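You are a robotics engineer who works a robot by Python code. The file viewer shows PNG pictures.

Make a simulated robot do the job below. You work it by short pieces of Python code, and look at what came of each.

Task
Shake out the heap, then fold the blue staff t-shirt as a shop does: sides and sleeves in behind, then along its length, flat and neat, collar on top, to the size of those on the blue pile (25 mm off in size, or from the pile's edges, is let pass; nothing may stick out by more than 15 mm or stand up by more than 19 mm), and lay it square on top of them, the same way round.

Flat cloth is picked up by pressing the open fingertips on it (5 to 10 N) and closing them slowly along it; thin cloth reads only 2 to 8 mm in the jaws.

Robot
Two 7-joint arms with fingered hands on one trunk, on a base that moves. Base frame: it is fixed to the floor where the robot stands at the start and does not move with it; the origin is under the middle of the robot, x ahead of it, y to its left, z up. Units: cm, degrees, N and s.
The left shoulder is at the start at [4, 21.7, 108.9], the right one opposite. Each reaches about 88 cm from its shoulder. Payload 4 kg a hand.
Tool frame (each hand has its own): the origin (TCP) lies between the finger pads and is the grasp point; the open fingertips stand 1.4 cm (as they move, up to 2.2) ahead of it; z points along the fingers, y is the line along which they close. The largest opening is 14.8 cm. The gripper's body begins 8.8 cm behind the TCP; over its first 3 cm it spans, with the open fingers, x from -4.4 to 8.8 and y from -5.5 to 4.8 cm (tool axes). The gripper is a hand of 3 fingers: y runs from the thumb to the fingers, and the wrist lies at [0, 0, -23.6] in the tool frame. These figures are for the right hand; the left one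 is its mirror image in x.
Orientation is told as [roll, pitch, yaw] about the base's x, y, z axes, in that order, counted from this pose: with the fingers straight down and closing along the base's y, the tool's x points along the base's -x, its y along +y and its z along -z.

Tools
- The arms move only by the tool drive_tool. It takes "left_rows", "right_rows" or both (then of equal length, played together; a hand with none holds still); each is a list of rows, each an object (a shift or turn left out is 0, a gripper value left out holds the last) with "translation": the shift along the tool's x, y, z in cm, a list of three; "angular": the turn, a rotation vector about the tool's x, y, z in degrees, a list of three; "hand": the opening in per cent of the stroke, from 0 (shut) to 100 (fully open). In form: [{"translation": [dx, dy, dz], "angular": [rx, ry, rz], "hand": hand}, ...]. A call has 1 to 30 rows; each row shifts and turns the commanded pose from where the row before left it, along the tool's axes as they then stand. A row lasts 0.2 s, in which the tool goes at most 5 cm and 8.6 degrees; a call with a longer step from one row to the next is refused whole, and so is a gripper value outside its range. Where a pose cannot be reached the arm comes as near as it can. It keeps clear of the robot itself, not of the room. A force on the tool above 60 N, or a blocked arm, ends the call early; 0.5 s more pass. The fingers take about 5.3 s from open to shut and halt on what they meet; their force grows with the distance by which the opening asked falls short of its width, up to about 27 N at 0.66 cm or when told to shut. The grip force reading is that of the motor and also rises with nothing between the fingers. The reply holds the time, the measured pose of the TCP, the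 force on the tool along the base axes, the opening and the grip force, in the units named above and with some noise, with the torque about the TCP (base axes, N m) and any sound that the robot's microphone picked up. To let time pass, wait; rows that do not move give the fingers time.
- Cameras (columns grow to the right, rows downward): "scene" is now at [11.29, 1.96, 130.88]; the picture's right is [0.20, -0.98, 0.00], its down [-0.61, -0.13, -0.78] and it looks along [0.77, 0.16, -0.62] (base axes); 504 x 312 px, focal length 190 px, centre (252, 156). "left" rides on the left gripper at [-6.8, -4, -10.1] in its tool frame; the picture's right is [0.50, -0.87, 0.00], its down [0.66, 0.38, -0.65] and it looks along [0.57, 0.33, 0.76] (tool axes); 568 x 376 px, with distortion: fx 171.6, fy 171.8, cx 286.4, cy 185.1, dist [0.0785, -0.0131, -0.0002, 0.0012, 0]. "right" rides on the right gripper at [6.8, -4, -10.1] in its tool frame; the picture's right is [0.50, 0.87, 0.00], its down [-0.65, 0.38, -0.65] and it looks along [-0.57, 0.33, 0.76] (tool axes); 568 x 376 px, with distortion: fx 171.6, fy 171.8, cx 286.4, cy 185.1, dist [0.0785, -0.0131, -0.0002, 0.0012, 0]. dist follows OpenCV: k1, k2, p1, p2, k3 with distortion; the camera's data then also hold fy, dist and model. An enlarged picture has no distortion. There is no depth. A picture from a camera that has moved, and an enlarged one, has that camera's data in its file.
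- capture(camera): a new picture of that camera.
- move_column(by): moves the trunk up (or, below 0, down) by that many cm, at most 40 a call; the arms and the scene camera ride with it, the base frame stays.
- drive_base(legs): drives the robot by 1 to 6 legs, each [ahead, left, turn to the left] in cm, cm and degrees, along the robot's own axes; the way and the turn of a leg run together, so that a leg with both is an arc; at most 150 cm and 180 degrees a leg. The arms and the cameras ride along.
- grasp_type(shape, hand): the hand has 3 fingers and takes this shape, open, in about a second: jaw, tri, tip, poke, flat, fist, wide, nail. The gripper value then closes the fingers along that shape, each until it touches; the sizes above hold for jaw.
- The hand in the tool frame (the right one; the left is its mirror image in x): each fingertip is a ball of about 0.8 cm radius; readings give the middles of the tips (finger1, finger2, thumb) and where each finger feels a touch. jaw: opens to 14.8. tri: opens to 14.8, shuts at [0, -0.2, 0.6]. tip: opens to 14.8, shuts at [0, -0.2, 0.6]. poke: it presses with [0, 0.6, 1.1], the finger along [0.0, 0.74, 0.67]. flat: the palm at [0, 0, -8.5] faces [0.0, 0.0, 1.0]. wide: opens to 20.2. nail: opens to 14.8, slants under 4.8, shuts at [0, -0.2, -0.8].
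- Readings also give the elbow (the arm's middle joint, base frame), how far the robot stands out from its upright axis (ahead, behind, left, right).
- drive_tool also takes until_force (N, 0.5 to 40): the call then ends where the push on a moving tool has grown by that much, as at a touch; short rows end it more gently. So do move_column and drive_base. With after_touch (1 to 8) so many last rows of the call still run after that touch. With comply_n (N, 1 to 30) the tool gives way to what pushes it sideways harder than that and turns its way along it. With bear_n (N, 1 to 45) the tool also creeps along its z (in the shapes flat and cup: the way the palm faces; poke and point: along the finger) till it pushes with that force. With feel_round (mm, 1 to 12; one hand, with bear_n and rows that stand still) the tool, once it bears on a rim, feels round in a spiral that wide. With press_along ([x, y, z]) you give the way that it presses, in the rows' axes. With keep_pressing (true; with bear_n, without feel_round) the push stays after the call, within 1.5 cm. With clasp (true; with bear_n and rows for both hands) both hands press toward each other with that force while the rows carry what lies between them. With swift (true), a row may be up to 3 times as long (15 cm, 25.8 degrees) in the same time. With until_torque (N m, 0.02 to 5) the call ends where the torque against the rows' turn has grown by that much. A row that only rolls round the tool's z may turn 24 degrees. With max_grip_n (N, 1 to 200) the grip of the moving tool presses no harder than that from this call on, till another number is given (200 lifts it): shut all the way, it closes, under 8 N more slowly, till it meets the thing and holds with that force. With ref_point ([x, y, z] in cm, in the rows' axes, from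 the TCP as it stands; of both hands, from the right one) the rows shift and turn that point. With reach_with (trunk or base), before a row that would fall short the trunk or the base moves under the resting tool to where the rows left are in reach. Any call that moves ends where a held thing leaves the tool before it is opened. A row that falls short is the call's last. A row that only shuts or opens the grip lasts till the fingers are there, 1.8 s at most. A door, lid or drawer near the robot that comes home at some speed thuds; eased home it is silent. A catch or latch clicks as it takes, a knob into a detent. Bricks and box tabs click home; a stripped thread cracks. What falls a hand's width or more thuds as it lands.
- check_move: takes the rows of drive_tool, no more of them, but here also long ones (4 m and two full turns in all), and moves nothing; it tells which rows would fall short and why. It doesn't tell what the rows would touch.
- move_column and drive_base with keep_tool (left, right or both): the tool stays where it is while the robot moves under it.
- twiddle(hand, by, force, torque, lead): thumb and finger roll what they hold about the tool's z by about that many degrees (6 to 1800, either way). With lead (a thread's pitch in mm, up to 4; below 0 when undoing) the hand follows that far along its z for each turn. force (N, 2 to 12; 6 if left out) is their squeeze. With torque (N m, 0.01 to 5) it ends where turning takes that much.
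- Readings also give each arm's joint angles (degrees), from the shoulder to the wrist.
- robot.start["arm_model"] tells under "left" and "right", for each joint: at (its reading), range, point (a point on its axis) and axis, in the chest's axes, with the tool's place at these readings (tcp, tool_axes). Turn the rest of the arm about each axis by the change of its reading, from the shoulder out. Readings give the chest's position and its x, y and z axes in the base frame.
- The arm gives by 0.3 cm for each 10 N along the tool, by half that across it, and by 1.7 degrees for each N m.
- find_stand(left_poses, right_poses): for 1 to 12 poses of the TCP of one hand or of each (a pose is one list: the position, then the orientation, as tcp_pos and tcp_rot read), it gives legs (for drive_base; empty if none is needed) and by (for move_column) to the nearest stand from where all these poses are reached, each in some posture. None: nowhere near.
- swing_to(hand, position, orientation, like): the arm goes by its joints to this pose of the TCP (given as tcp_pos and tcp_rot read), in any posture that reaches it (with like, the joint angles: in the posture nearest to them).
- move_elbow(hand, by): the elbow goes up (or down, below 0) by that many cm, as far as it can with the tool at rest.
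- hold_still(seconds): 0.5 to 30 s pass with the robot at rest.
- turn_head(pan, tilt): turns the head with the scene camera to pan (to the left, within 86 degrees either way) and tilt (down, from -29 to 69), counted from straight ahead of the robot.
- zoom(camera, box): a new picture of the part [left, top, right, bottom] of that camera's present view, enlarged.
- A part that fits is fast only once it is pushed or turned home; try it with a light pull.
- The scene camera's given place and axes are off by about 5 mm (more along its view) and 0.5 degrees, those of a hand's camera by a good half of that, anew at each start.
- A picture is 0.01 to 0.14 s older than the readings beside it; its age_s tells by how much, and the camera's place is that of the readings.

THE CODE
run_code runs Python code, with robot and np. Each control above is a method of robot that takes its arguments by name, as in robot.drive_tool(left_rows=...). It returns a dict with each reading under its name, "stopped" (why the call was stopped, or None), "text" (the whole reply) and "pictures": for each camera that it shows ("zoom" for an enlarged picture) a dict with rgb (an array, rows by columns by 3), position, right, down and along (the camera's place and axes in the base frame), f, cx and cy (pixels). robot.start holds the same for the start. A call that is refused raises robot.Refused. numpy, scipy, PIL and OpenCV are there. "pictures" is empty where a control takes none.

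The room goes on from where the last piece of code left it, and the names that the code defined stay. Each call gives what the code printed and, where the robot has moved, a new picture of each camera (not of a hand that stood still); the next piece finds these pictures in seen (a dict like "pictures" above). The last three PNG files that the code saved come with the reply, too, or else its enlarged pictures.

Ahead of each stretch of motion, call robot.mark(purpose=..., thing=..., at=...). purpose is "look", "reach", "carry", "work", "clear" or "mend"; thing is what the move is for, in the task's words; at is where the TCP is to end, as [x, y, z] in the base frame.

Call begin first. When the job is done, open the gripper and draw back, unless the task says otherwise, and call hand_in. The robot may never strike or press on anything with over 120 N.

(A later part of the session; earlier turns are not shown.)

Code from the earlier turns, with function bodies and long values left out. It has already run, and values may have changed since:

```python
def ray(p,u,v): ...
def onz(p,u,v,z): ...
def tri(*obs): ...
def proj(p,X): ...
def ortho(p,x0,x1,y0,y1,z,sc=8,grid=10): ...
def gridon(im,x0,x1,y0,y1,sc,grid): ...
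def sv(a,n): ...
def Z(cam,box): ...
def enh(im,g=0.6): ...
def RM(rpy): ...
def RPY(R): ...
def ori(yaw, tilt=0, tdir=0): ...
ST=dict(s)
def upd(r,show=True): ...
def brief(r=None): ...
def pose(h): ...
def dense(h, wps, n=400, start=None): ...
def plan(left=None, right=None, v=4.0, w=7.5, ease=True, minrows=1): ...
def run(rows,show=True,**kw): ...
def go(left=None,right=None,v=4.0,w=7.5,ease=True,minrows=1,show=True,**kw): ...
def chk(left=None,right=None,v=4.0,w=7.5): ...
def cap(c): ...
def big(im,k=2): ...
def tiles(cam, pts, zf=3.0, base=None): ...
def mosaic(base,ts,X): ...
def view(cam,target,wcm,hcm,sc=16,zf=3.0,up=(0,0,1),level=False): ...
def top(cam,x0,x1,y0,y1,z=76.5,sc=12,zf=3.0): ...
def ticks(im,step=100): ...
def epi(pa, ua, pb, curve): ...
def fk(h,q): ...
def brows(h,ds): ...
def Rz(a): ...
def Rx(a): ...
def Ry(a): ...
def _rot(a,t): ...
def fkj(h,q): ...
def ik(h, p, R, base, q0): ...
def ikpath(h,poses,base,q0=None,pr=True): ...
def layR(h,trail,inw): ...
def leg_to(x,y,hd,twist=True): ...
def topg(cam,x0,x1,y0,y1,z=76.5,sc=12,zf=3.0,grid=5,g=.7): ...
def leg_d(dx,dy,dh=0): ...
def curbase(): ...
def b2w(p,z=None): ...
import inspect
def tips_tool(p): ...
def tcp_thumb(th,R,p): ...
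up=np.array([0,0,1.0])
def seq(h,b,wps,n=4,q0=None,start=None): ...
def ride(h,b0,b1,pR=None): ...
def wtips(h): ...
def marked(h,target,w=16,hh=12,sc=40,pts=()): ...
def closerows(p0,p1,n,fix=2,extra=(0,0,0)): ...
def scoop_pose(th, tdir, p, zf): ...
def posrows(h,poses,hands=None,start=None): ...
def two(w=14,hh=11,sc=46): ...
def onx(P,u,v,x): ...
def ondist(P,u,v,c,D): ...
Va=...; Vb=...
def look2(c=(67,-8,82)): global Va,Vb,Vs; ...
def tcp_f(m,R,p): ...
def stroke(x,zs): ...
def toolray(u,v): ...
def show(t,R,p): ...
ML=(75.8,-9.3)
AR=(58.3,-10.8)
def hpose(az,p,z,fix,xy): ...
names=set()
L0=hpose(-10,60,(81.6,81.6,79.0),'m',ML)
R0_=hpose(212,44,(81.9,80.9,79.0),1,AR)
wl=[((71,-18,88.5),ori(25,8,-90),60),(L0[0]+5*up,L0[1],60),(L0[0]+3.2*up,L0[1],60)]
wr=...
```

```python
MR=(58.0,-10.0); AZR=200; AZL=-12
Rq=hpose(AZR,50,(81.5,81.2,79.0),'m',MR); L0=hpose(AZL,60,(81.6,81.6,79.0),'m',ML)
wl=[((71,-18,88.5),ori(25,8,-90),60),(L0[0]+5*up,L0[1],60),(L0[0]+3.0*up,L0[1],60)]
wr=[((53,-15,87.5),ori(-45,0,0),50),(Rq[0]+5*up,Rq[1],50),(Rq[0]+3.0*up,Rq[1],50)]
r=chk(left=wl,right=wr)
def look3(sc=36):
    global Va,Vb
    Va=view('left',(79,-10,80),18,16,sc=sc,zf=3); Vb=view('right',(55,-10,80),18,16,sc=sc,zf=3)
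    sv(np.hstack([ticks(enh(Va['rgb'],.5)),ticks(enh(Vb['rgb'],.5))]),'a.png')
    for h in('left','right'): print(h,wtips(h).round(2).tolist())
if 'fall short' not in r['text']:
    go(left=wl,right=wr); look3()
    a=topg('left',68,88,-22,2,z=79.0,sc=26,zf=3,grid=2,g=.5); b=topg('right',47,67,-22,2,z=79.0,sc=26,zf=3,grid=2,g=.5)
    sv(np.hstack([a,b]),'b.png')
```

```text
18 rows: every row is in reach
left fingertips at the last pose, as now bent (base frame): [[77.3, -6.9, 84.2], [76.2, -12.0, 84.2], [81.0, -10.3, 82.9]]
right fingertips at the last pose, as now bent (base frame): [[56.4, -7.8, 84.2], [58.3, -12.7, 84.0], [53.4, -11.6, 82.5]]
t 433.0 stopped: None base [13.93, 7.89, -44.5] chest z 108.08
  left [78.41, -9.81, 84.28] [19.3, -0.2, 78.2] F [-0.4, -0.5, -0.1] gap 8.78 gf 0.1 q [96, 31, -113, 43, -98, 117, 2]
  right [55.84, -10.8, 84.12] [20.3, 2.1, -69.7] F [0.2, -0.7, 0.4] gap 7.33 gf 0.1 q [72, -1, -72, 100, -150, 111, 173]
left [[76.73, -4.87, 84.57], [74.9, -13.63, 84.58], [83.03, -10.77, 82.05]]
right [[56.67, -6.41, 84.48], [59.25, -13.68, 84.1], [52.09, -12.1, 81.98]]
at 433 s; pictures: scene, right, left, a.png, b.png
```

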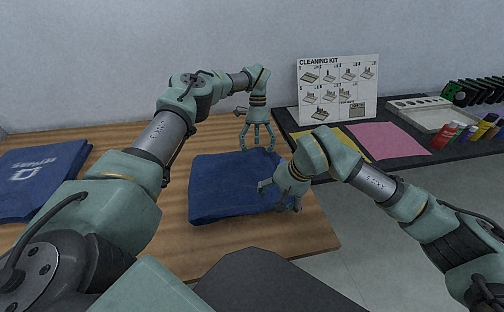

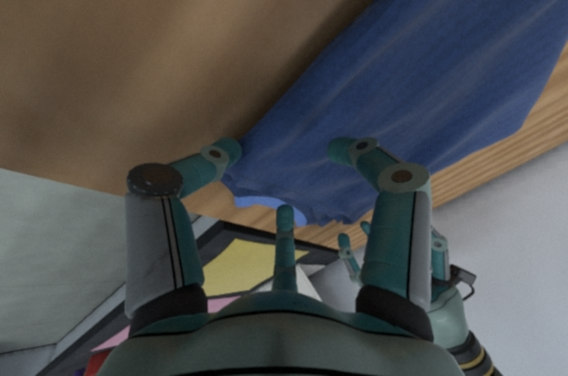

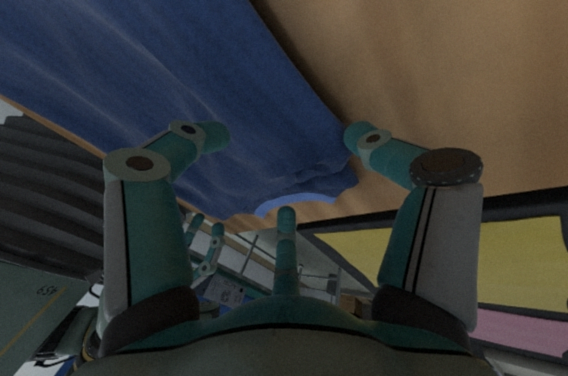

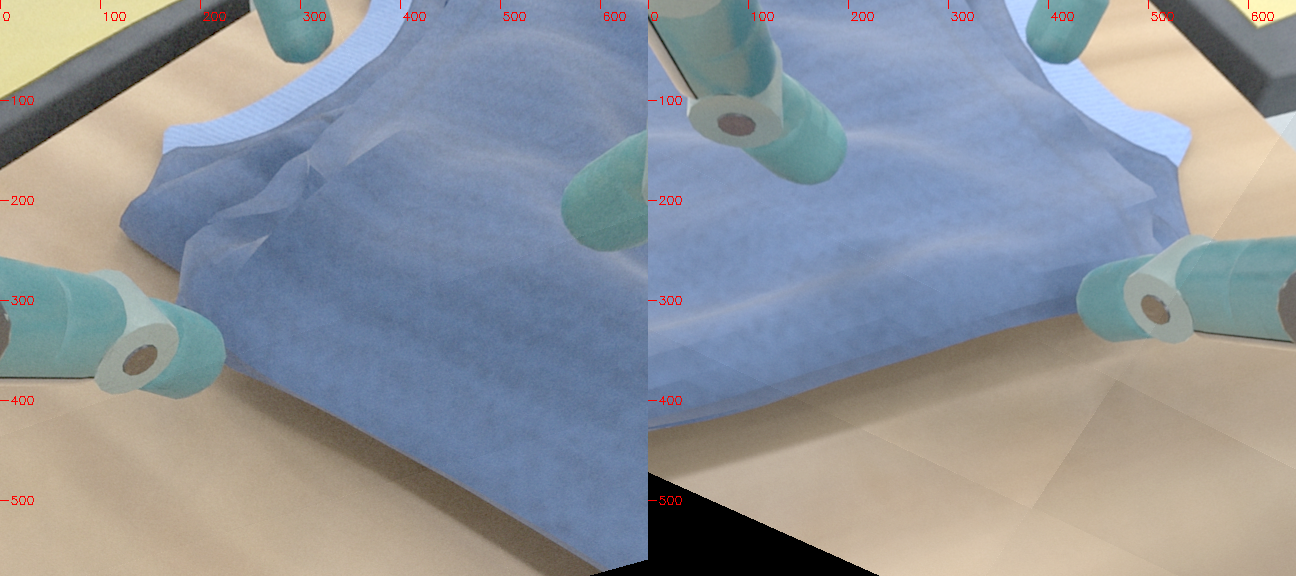

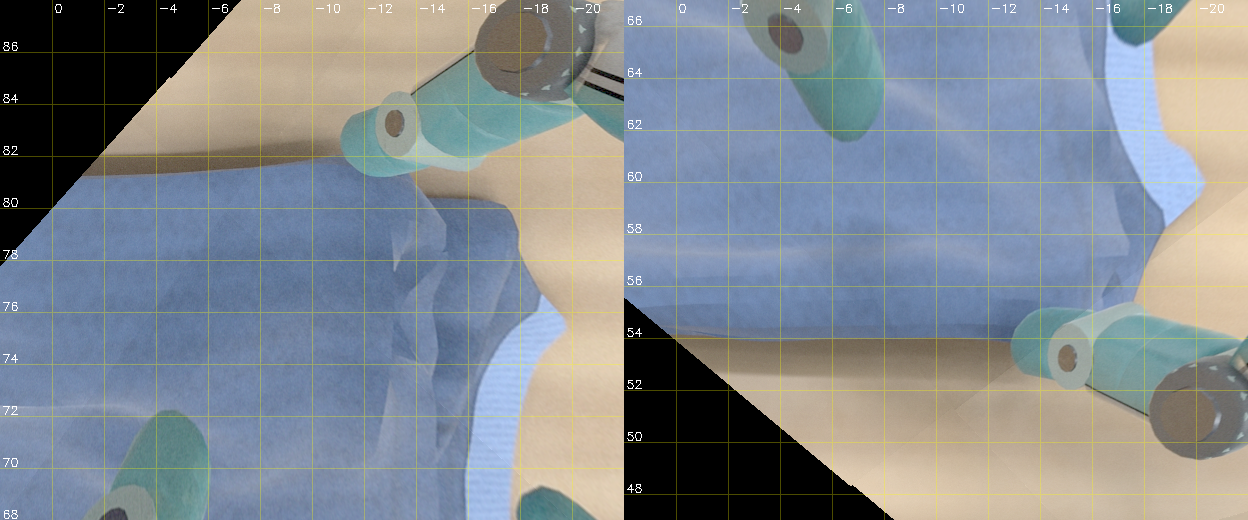

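```python
def interp_h(az,keys,n):
    # keys: (p, zA, zB, zT, Mx, My); n rows per leg
    out=[];hs=[]
    for a,b,k in zip(keys[:-1],keys[1:],n):
        for s in np.linspace(0,1,k+1)[1:]:
            q=np.array(a)+(np.array(b)-np.array(a))*s
            out.append(hpose(az,q[0],q[1:4],'m',q[4:6])); hs.append(q[0])
    return out,hs
KL=[(60,84.6,84.6,82.0,75.8,-9.3),(60,81.7,81.7,79.05,76.4,-9.4),(41,80.5,80.5,78.98,75.8,-9.3)]
KR=[(50,84.5,84.2,82.0,58.0,-10.0),(50,81.5,81.2,79.05,57.7,-10.1),(38,80.4,80.3,78.98,58.0,-10.0)]
pl,hl=interp_h(AZL,KL,(4,6)); pr,hr=interp_h(AZR,KR,(4,6))
rows=dict(left_rows=posrows('left',pl,hl),right_rows=posrows('right',pr,hr))
r=robot.check_move(**rows); print(r['text'].split('\n')[0])
if 'fall short' not in r['text']:
    run(rows); look3()
```

```text
every row is in reach
t 435.4 stopped: None base [13.93, 7.89, -44.5] chest z 108.08
  left [77.68, -9.68, 80.63] [15.2, 0.2, 77.8] F [0.1, -1.1, -0.1] gap 6.05 gf 0.0 q [94, 35, -110, 54, -99, 106, 14]
  right [56.17, -10.71, 80.48] [14.7, 0.9, -69.8] F [-1.1, -0.6, 0.1] gap 5.74 gf 0.0 q [72, -4, -77, 94, -150, 111, 171]
left [[76.45, -6.12, 80.54], [75.03, -12.5, 80.56], [81.13, -10.38, 79.19]]
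right [[56.88, -7.2, 80.5], [58.97, -12.97, 80.23], [52.99, -11.9, 79.06]]
at 436 s; pictures: scene, right, left, a.png
```

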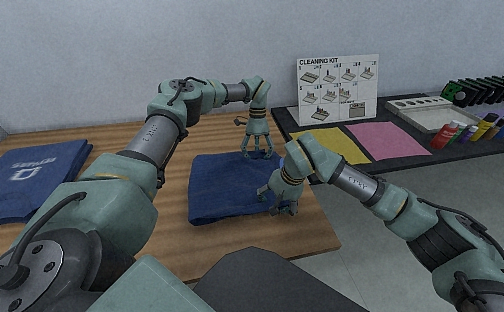

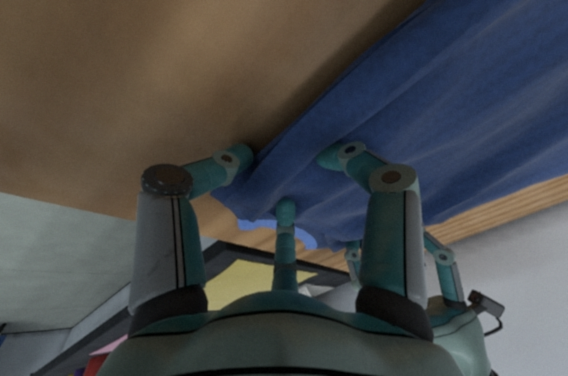

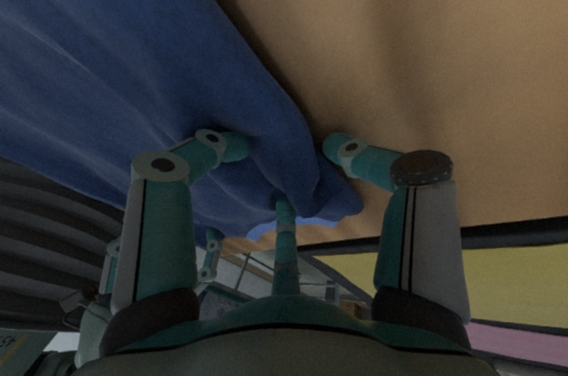

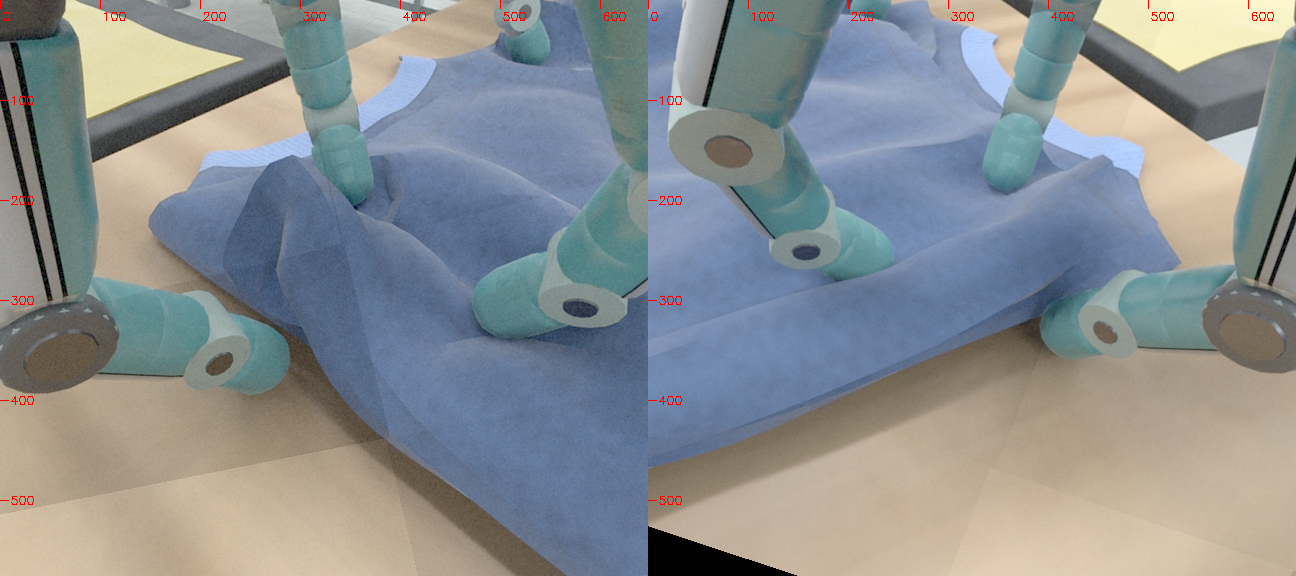

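```python
robot.mark(purpose='work',thing='collar end of the folded blue staff t-shirt',at=[76.6,-9.5,80.7])
KL=[(41,80.5,80.5,78.98,75.8,-9.3),(38,79.85,79.85,78.8,75.8,-9.3),(31,79.8,79.8,78.8,75.8,-9.3)]
KR=[(38,80.4,80.3,78.98,58.0,-10.0),(35,79.85,79.8,78.88,58.0,-10.0),(29,79.8,79.75,78.88,58.0,-10.0)]
pl,hl=interp_h(AZL,KL,(1,3)); pr,hr=interp_h(AZR,KR,(1,2)); pr.append(pr[-1]); hr.append(hr[-1])
rows=dict(left_rows=posrows('left',pl,hl),right_rows=posrows('right',pr,hr))
r=robot.check_move(**rows); print(r['text'].split('\n')[0])
if 'fall short' not in r['text']:
    run(rows,until_force=14); look3()
    Vs=view('scene',(56,-9,80),22,16,sc=40,zf=6); sv(enh(Vs['rgb'],.55),'b.png')
```

```text
every row is in reach
t 437.1 stopped: None base [13.93, 7.89, -44.5] chest z 108.08
  left [77.4, -9.67, 80.03] [12.3, 0.2, 78.3] F [0.3, -0.6, 2.2] gap 2.16 gf 2.1 q [94, 38, -109, 60, -101, 102, 20]
  right [56.57, -10.45, 80.1] [11.8, 0.5, -69.9] F [-0.9, -0.4, 1.4] gap 2.11 gf 1.9 q [73, -6, -78, 90, -150, 112, 170]
left [[76.91, -8.5, 79.79], [76.57, -10.64, 79.81], [78.83, -9.89, 79.34]]
right [[56.84, -9.27, 80.09], [57.53, -11.17, 79.99], [55.17, -10.94, 79.39]]
at 440 s; pictures: scene, right, left, a.png, b.png
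```

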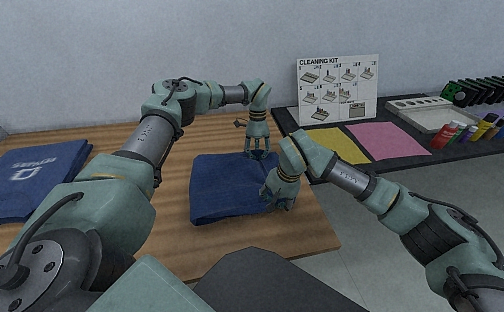

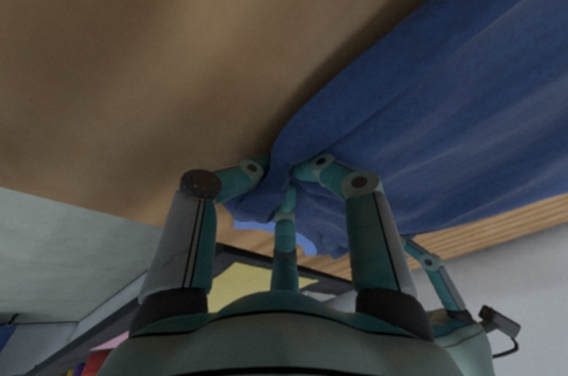

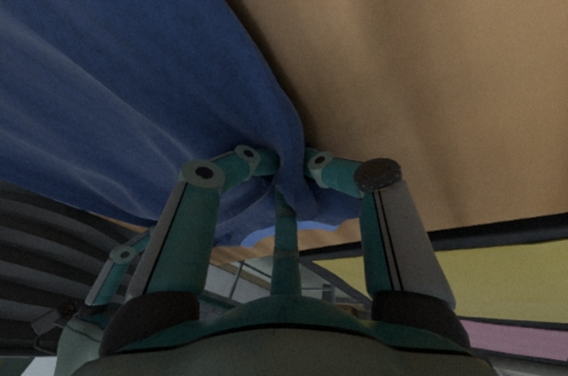

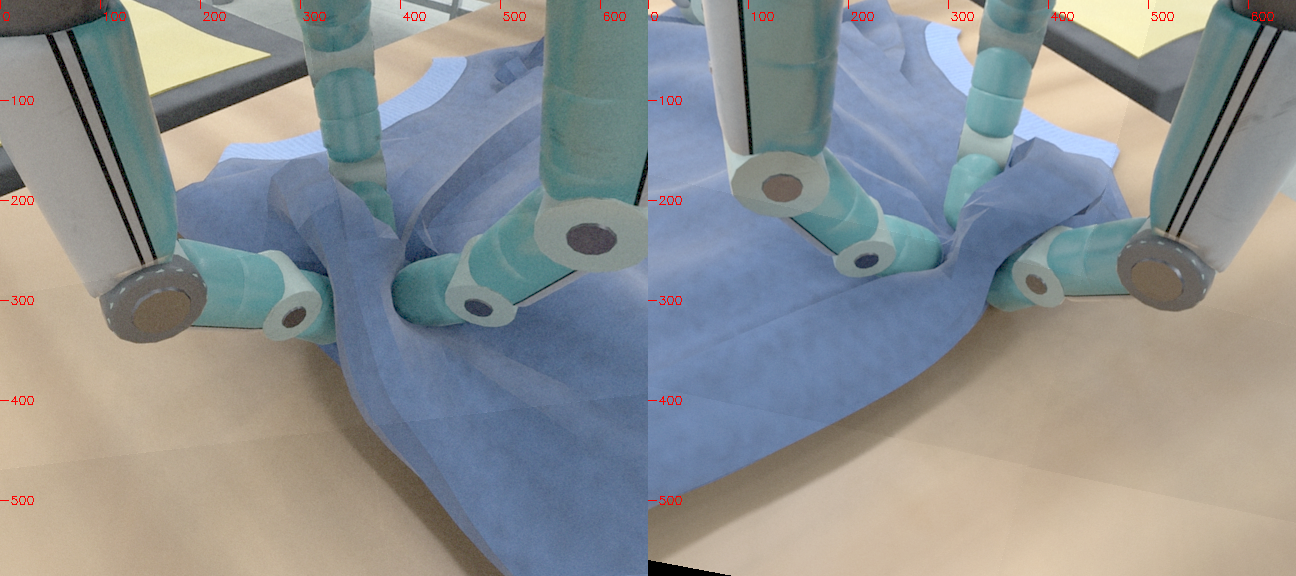

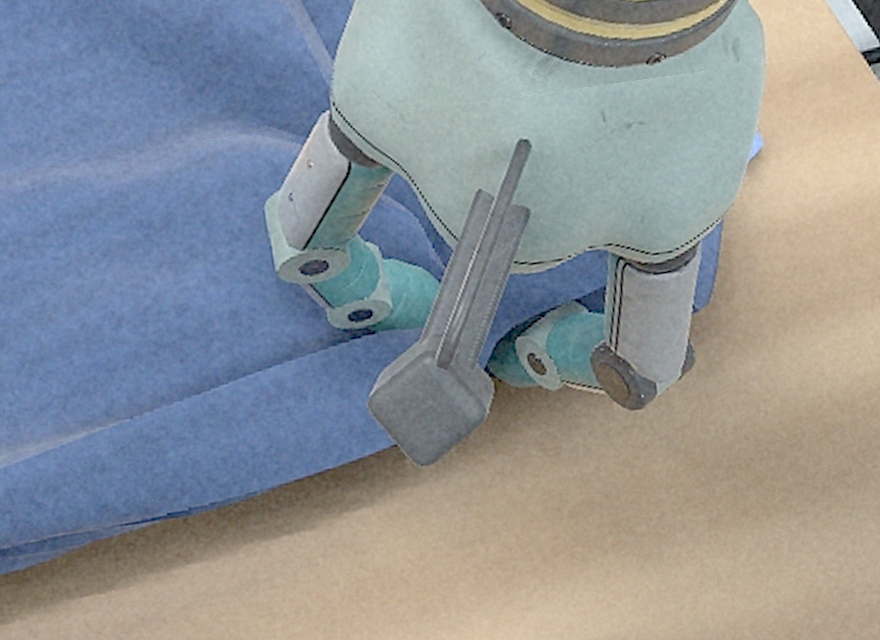

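```python
Va=view('left',(79,-10,79.5),9,9,sc=70,zf=5); Vb=view('right',(55,-11,79.5),9,9,sc=70,zf=5)
sv(np.hstack([enh(Va['rgb'],.42),enh(Vb['rgb'],.42)]),'a.png')
a=topg('left',68,88,-22,2,z=78.6,sc=26,zf=3,grid=2,g=.45); b=topg('right',47,67,-22,2,z=78.6,sc=26,zf=3,grid=2,g=.45)
sv(np.hstack([a,b]),'b.png')
Vs=view('scene',(77,-11,80),22,16,sc=40,zf=6); sv(enh(Vs['rgb'],.55),'c.png')
print(ST['left_touch'],ST['right_touch'])
```

```text
[[-2.74, 2.1, 1.45], None, None] [[1.6, 1.59, 1.51], [-1.59, 1.5, 1.45], None]
at 440 s; pictures: a.png, b.png, c.png
```

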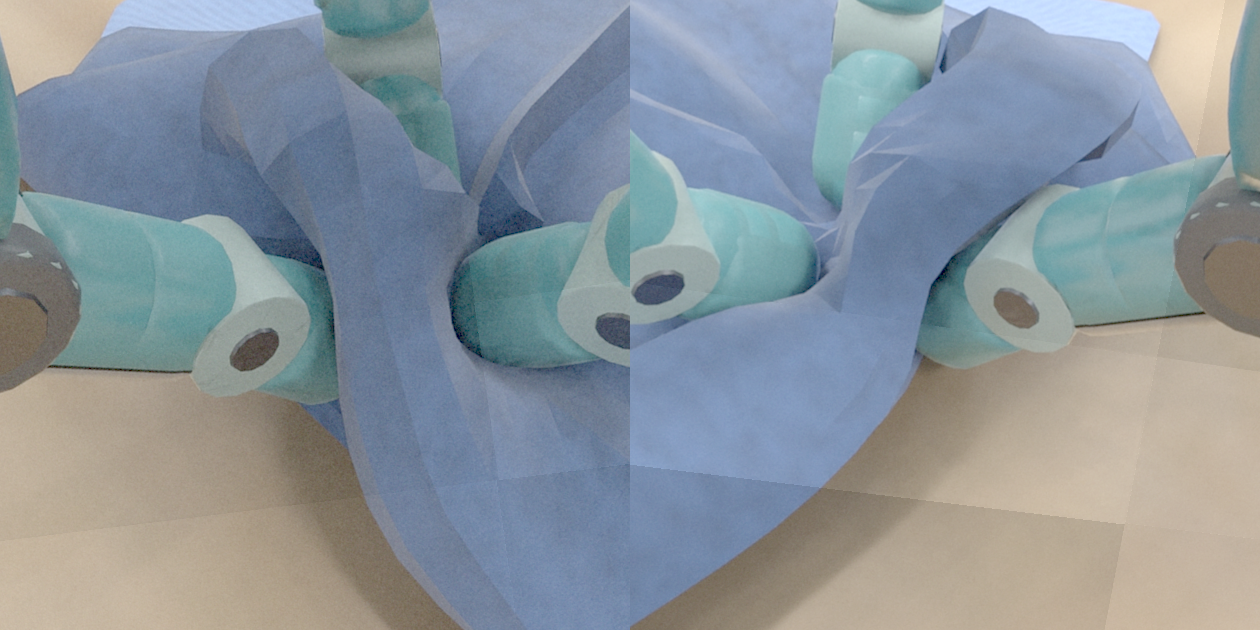

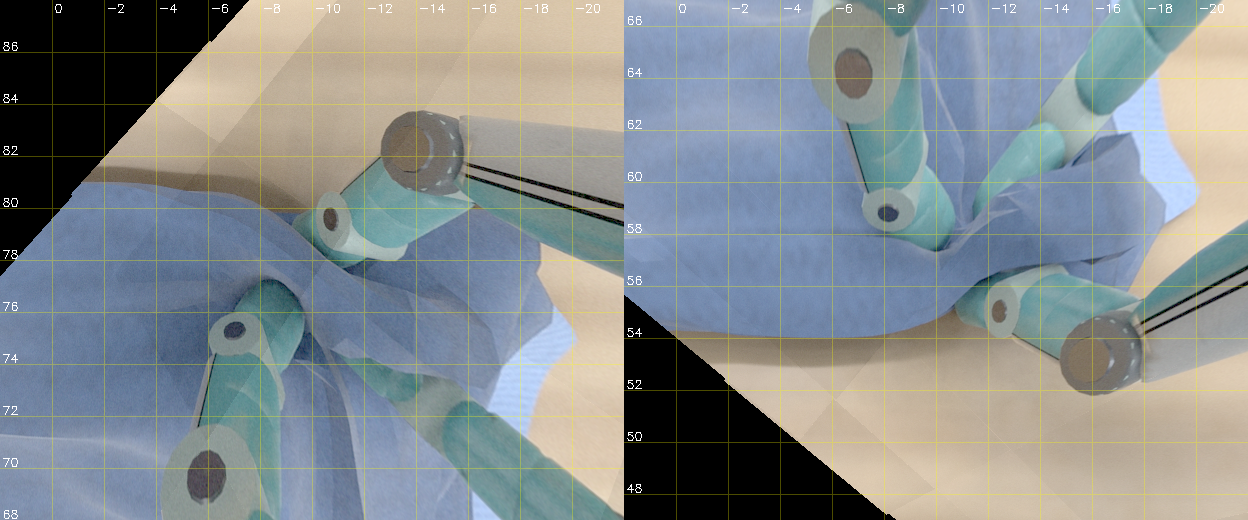

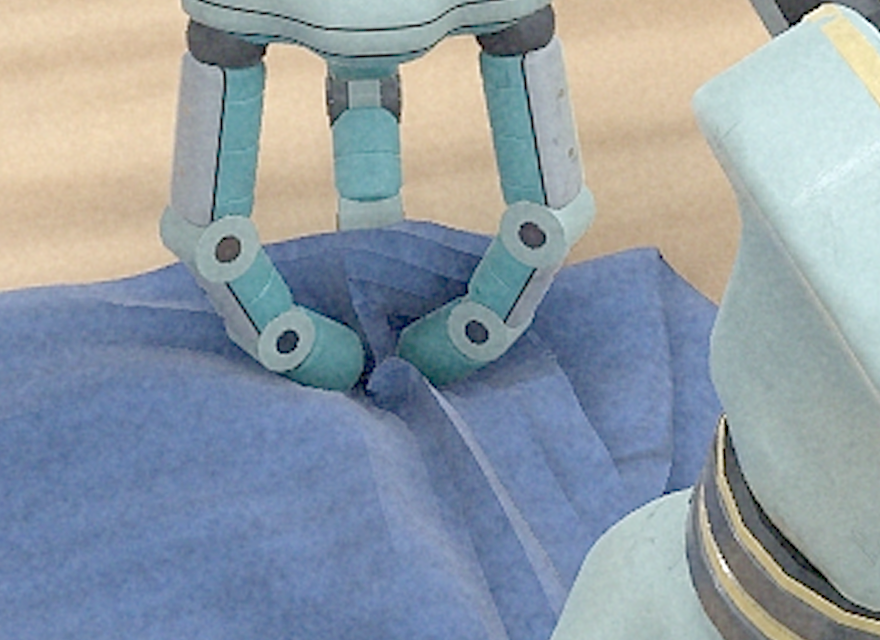

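```python
robot.mark(purpose='mend',thing='collar end of the folded blue staff t-shirt (grip all layers)',at=[77.4,-9.6,80.0])
ML=(75.5,-9.3); MR=(58.4,-10.0)
KL=[(15,79.8,79.8,79.3,76.7,-9.55),(30,80.2,80.2,79.7,76.1,-9.4),(47,80.1,80.1,79.4,*ML),(47,79.7,79.7,78.75,*ML)]
KR=[(15,80.0,80.0,79.4,57.2,-10.2),(30,80.3,80.3,79.8,57.8,-10.1),(47,80.1,80.1,79.4,*MR),(47,79.75,79.7,78.85,*MR)]
pl,hl=interp_h(AZL,KL,(4,5,2)); pr,hr=interp_h(AZR,KR,(4,5,2))
rows=dict(left_rows=posrows('left',pl,hl),right_rows=posrows('right',pr,hr))
r=robot.check_move(**rows); print(r['text'].split('\n')[0])
if 'fall short' not in r['text']:
    run(rows); look3()
    a=topg('left',68,88,-22,2,z=78.6,sc=26,zf=3,grid=2,g=.45); b=topg('right',47,67,-22,2,z=78.6,sc=26,zf=3,grid=2,g=.45)
    sv(np.hstack([a,b]),'b.png')
```

```text
every row is in reach
t 443.4 stopped: None base [13.93, 7.89, -44.5] chest z 108.09
  left [77.65, -9.7, 80.14] [8.8, -0.2, 77.8] F [0.5, -0.8, 3.4] gap 6.98 gf 0.0 q [94, 39, -109, 65, -103, 99, 25]
  right [56.32, -10.8, 80.09] [7.9, 0.4, -70.0] F [-1.0, -0.1, 2.3] gap 7.06 gf 0.1 q [75, -7, -80, 86, -148, 115, 168]
left [[76.2, -5.54, 79.9], [74.66, -12.86, 79.91], [81.66, -10.55, 78.86]]
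right [[57.11, -6.49, 79.88], [59.73, -13.6, 79.79], [52.29, -12.27, 78.91]]
at 444 s; pictures: scene, right, left, a.png, b.png
```

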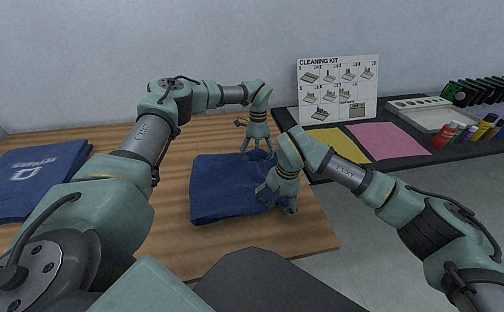

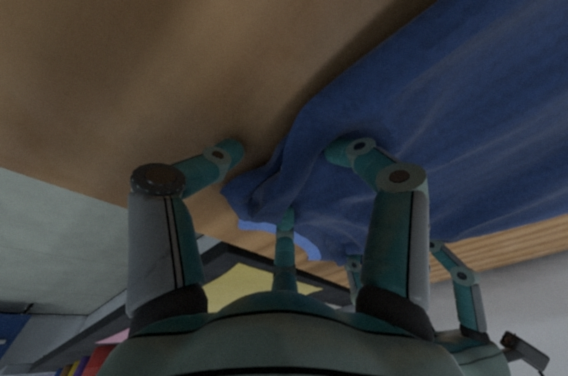

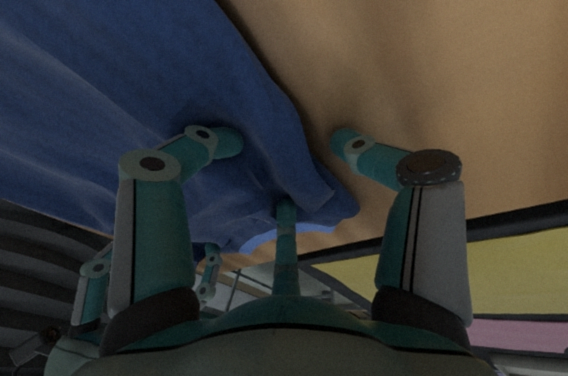

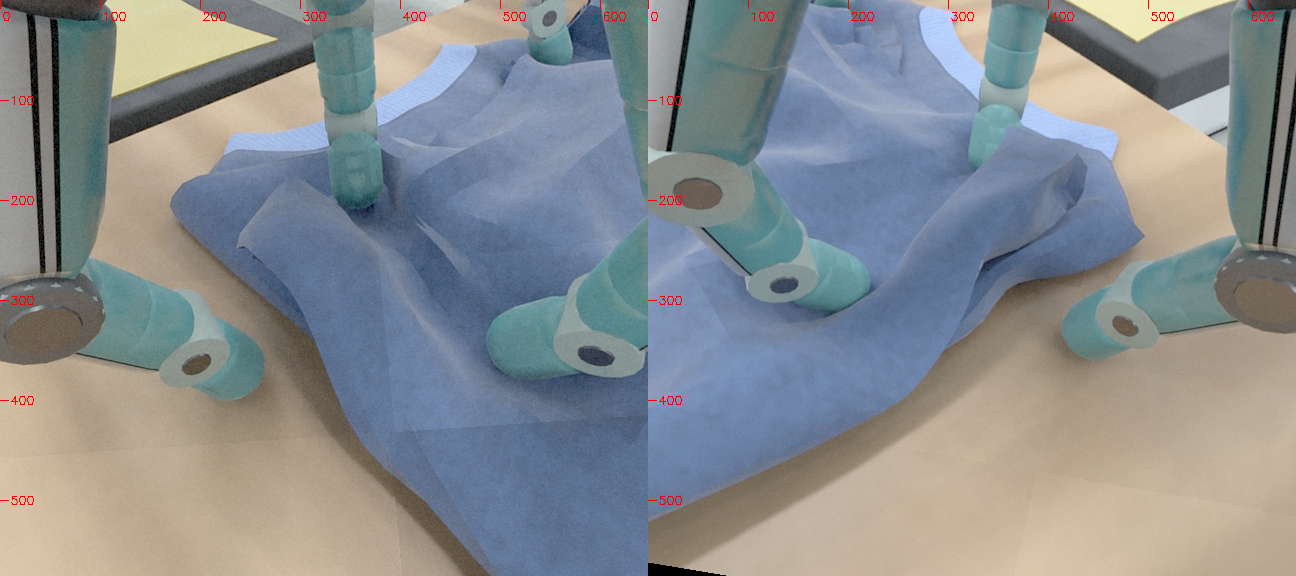

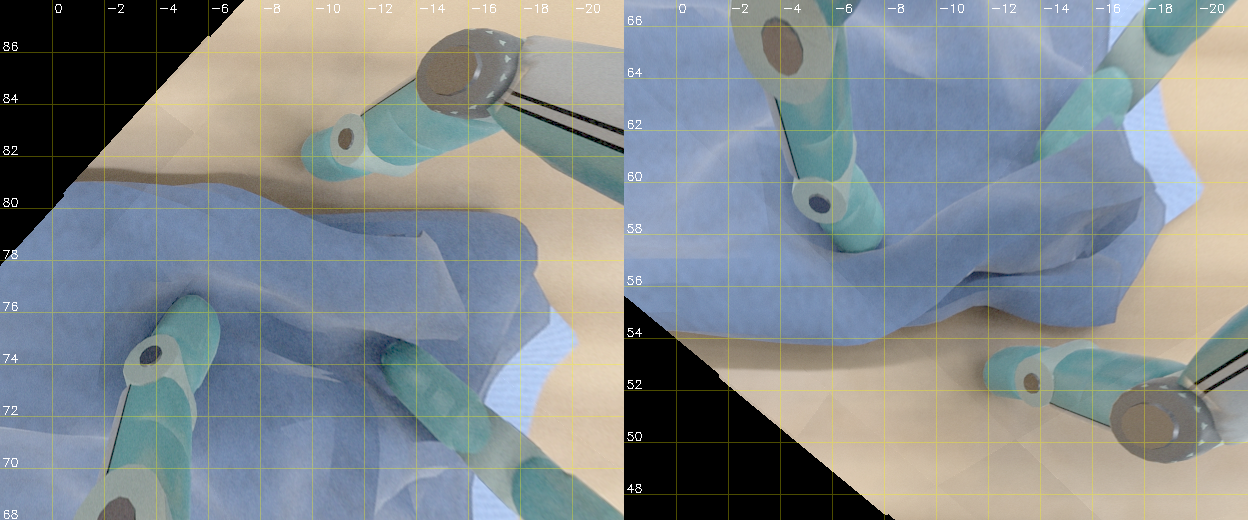

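```python
KL=[(47,79.7,79.7,78.75,*ML),(47,79.5,79.5,78.62,*ML),(15,79.5,79.5,78.6,*ML)]
KR=[(47,79.75,79.7,78.85,*MR),(47,79.55,79.55,78.7,*MR),(15,79.55,79.55,78.68,*MR)]
pl,hl=interp_h(AZL,KL,(1,9)); pr,hr=interp_h(AZR,KR,(1,9))
rows=dict(left_rows=posrows('left',pl,hl),right_rows=posrows('right',pr,hr))
r=robot.check_move(**rows); print(r['text'].split('\n')[0])
if 'fall short' not in r['text']:
    run(rows)
    for h in('left','right'): print(h,wtips(h).round(2).tolist())
    Va=view('left',(78.5,-10,79.8),12,11,sc=54,zf=4); Vb=view('right',(55.5,-11,79.8),12,11,sc=54,zf=4)
    sv(np.hstack([enh(Va['rgb'],.45),enh(Vb['rgb'],.45)]),'a.png')
    a=topg('left',68,88,-22,2,z=78.6,sc=26,zf=3,grid=2,g=.45); b=topg('right',47,67,-22,2,z=78.6,sc=26,zf=3,grid=2,g=.45)
    sv(np.hstack([a,b]),'b.png')
```

```text
every row is in reach
t 446.8 stopped: None base [13.93, 7.89, -44.5] chest z 108.08
  left [76.62, -9.59, 79.82] [18.0, 0.2, 77.9] F [1.3, -1.1, 3.4] gap 2.18 gf 8.5 q [92, 35, -110, 53, -98, 107, 13]
  right [57.31, -10.35, 79.84] [17.6, 0.2, -70.0] F [-2.0, -0.9, 3.2] gap 2.59 gf 21.3 q [70, -4, -77, 93, -153, 108, 172]
left [[76.47, -8.67, 79.79], [76.09, -10.45, 79.71], [77.79, -9.86, 79.12]]
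right [[57.45, -9.33, 79.9], [58.24, -11.12, 79.78], [56.1, -10.75, 79.19]]
at 449 s; pictures: scene, right, left, a.png, b.png
```

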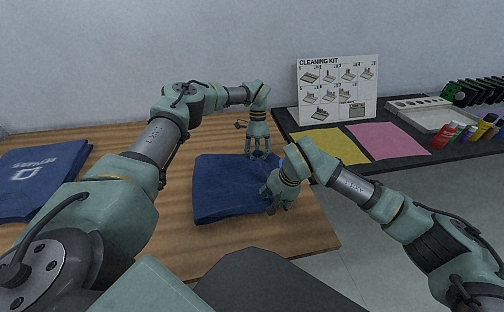

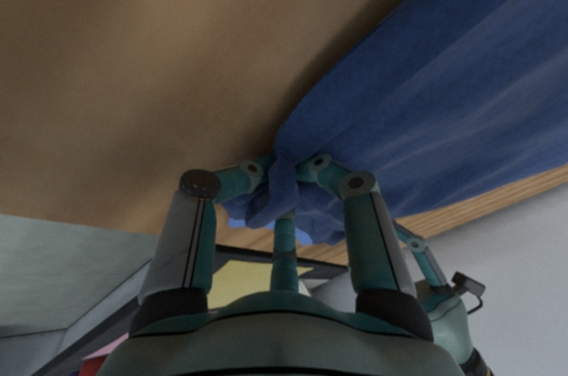

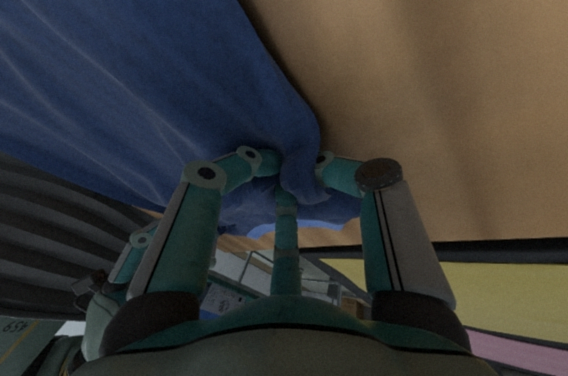

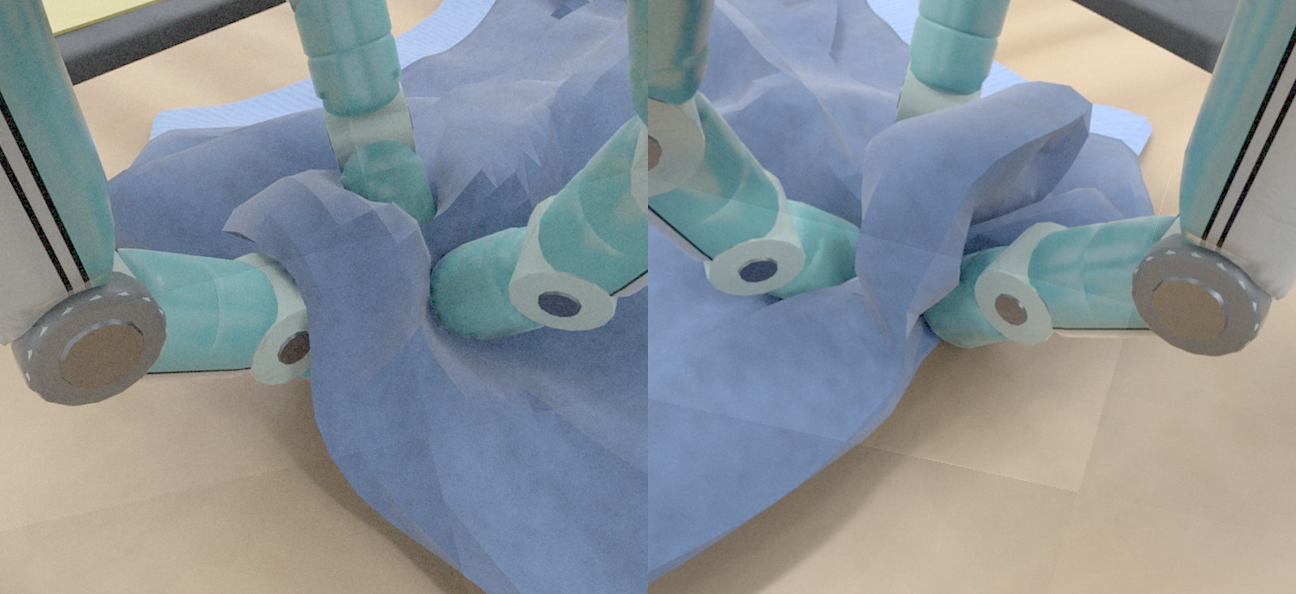

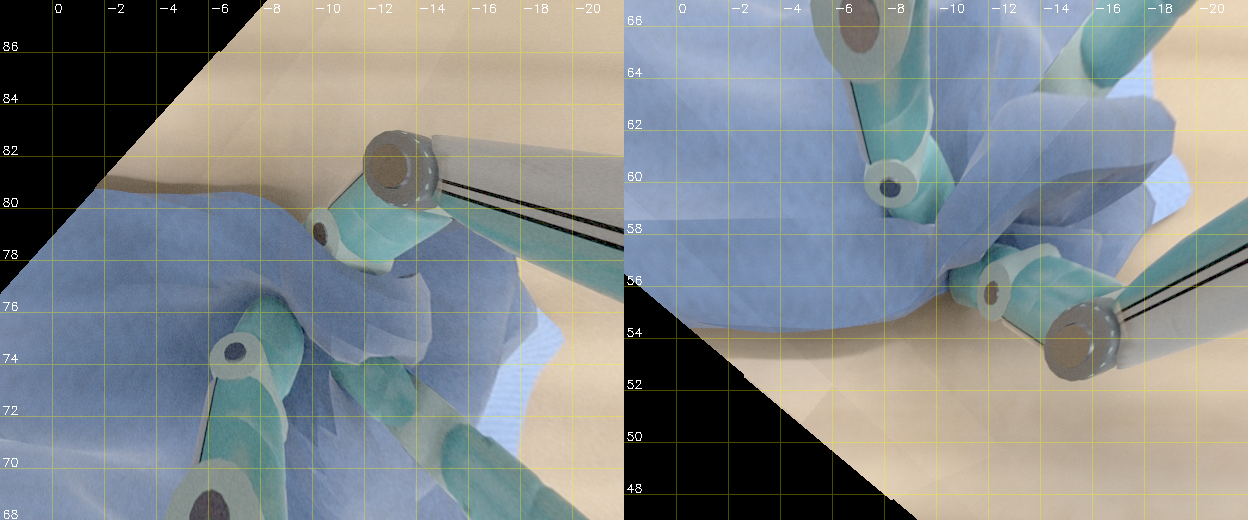

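```python
r=robot.drive_tool(left_rows=[{'hand':0}],right_rows=[{'hand':0}]); upd(r)
robot.mark(purpose='carry',thing='folded blue staff t-shirt',at=[76.6,-9.3,85])
pl,Rl=pose('left'); pr,Rr=pose('right')
go(left=[(pl+np.array([0.2,0.2,4.5]),None,None)],right=[(pr+np.array([-0.2,0.2,4.5]),None,None)],v=1.0)
def look4(z=83):
    Va=view('left',(77,-11,z),20,18,sc=32,zf=3); Vb=view('right',(57,-12,z),20,18,sc=32,zf=3)
    sv(np.hstack([enh(Va['rgb'],.45),enh(Vb['rgb'],.45)]),'a.png')
    Vs=view('scene',(67,-5,82),46,34,sc=22,zf=5); sv(enh(Vs['rgb'],.55),'b.png')
    Va=view('left',(60,-17,z-2),22,12,sc=40,zf=5); Vb=view('right',(76,-16,z-2),22,12,sc=40,zf=5)
    sv(np.vstack([enh(Va['rgb'],.45),enh(Vb['rgb'],.45)]),'c.png')
look4()
```

```text
t 449.8 stopped: None base [13.93, 7.89, -44.5] chest z 108.08
  left [76.54, -9.58, 79.87] [18.1, 0.2, 77.9] F [-0.9, -0.4, 5.0] gap 1.6 gf 26.8 q [92, 35, -110, 53, -98, 107, 12]
  right [57.37, -10.34, 79.92] [17.8, 0.1, -70.0] F [-1.0, -0.3, 4.8] gap 1.67 gf 26.7 q [70, -4, -77, 93, -153, 108, 172]
t 451.7 stopped: None base [13.93, 7.89, -44.5] chest z 108.08
  left [76.78, -9.41, 84.11] [18.1, 0.1, 77.8] F [-0.9, -1.0, -1.1] gap 1.57 gf 27.0 q [97, 36, -111, 54, -98, 112, 11]
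  right [57.19, -10.13, 84.24] [17.6, 0.2, -70.0] F [-0.6, -0.3, -0.7] gap 1.66 gf 27.0 q [75, -4, -74, 95, -150, 112, 172]
at 452 s; pictures: scene, right, left, a.png, b.png, c.png
```

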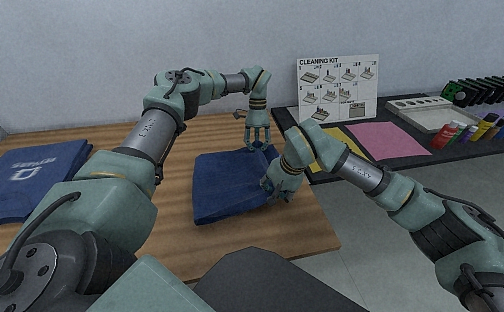

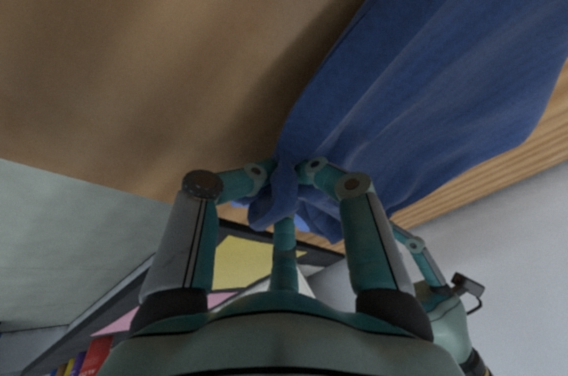

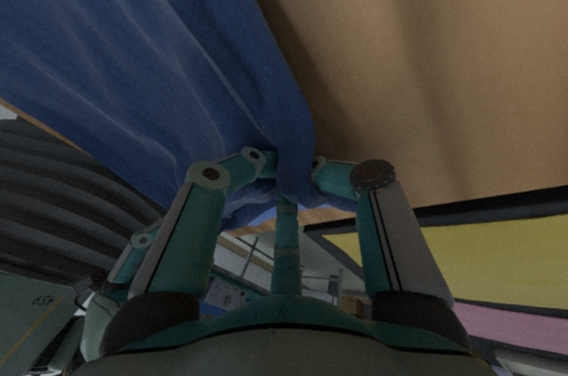

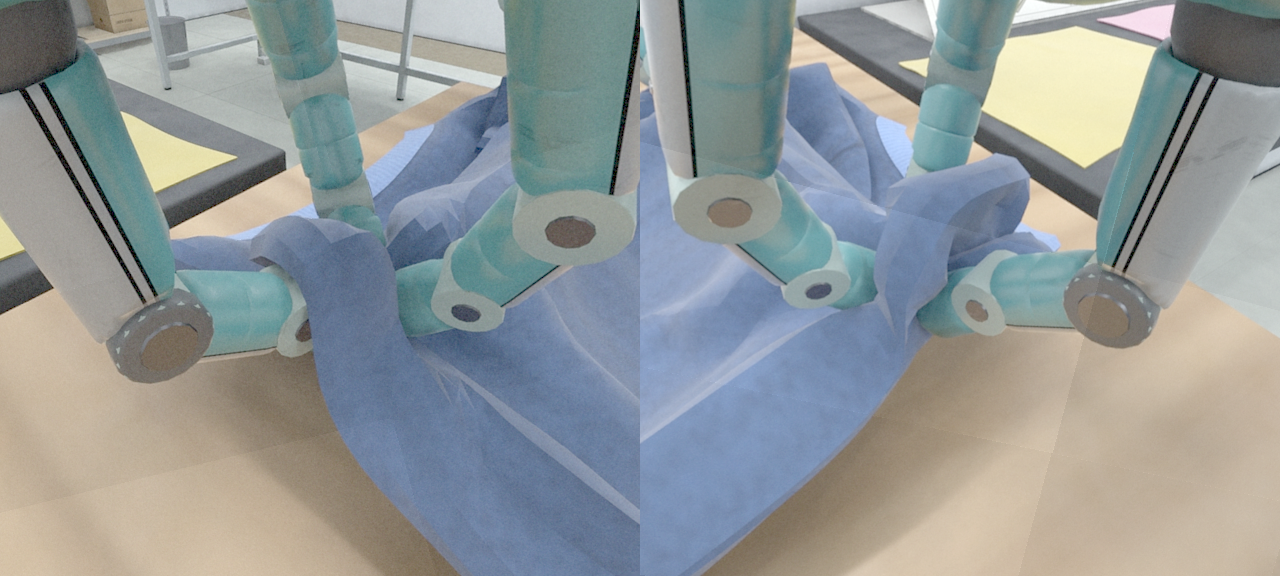

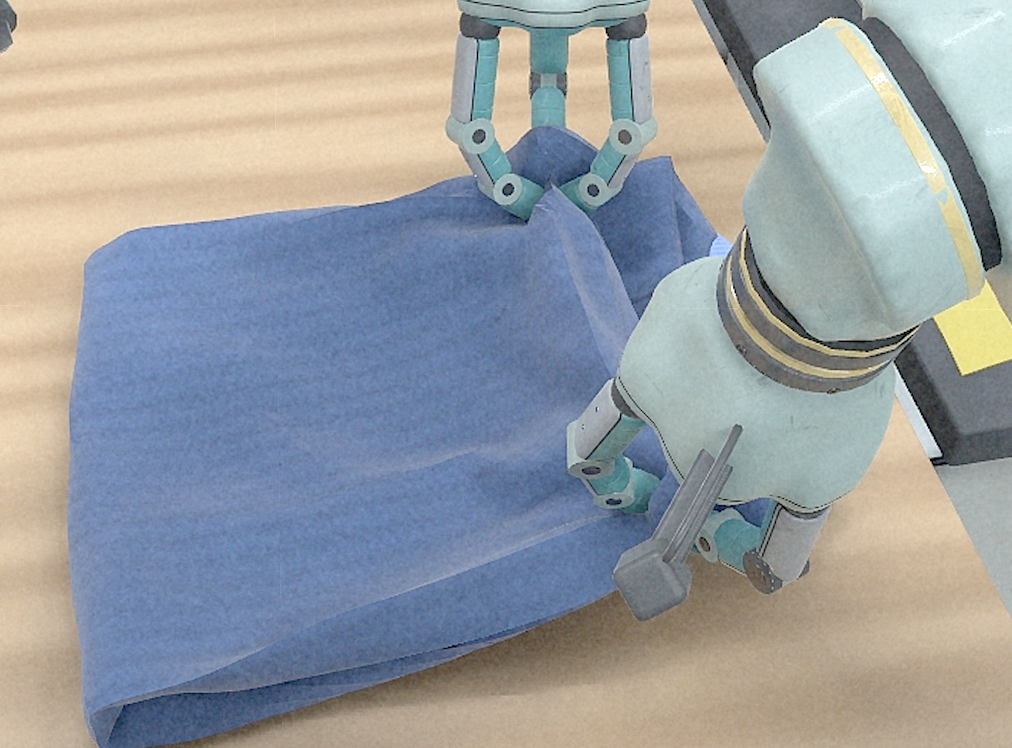

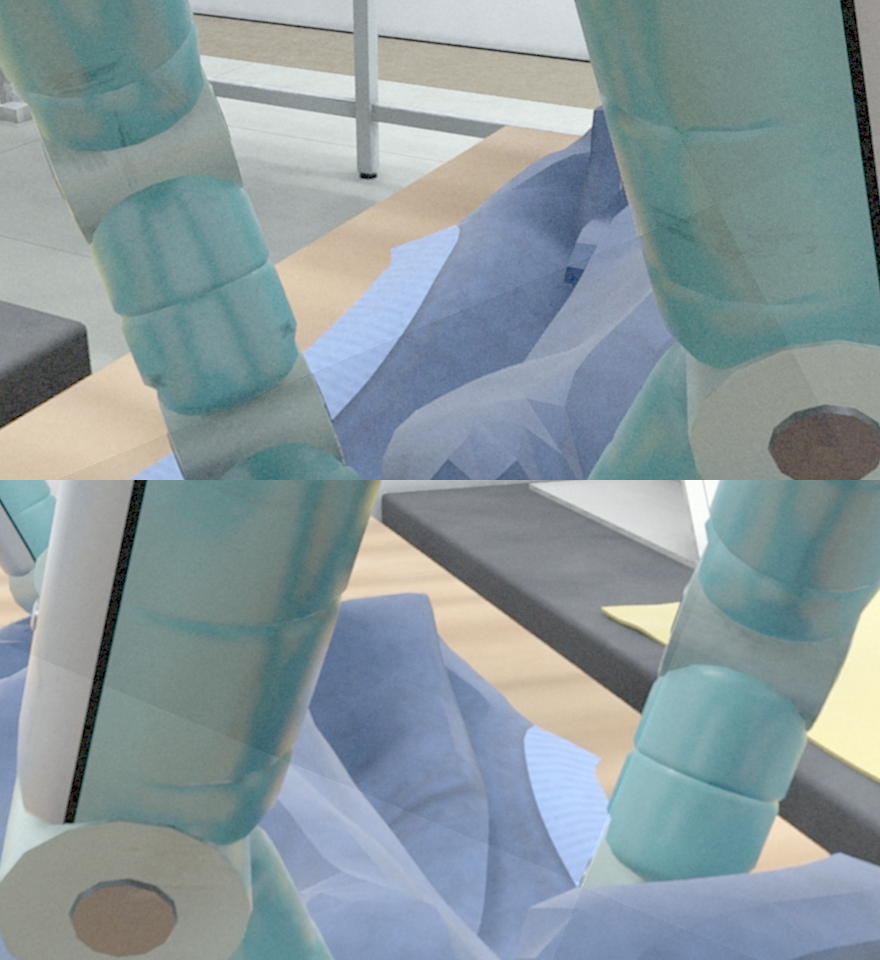

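```python
print(ST['left_elbow'],ST['right_elbow'],{k:v for k,v in ST.items() if 'stands' in k or 'out' in k})
RL0=pose('left')[1].copy(); RR0=pose('right')[1].copy()
VP=view('scene',(70,85,90),90,60,sc=10,zf=2); sv(ticks(enh(VP['rgb'],.6)),'a.png')
```

```text
[67.5, 11.9, 111.1] [30.7, -31.2, 99.4] {'stands out': [69.0, 28.0, 48.0, 28.0], "left joints allow a turn about the tool's z of": [180.0, -160.0], "right joints allow a turn about the tool's z of": [10.0, -360.0]}
at 452 s; pictures: a.png
```

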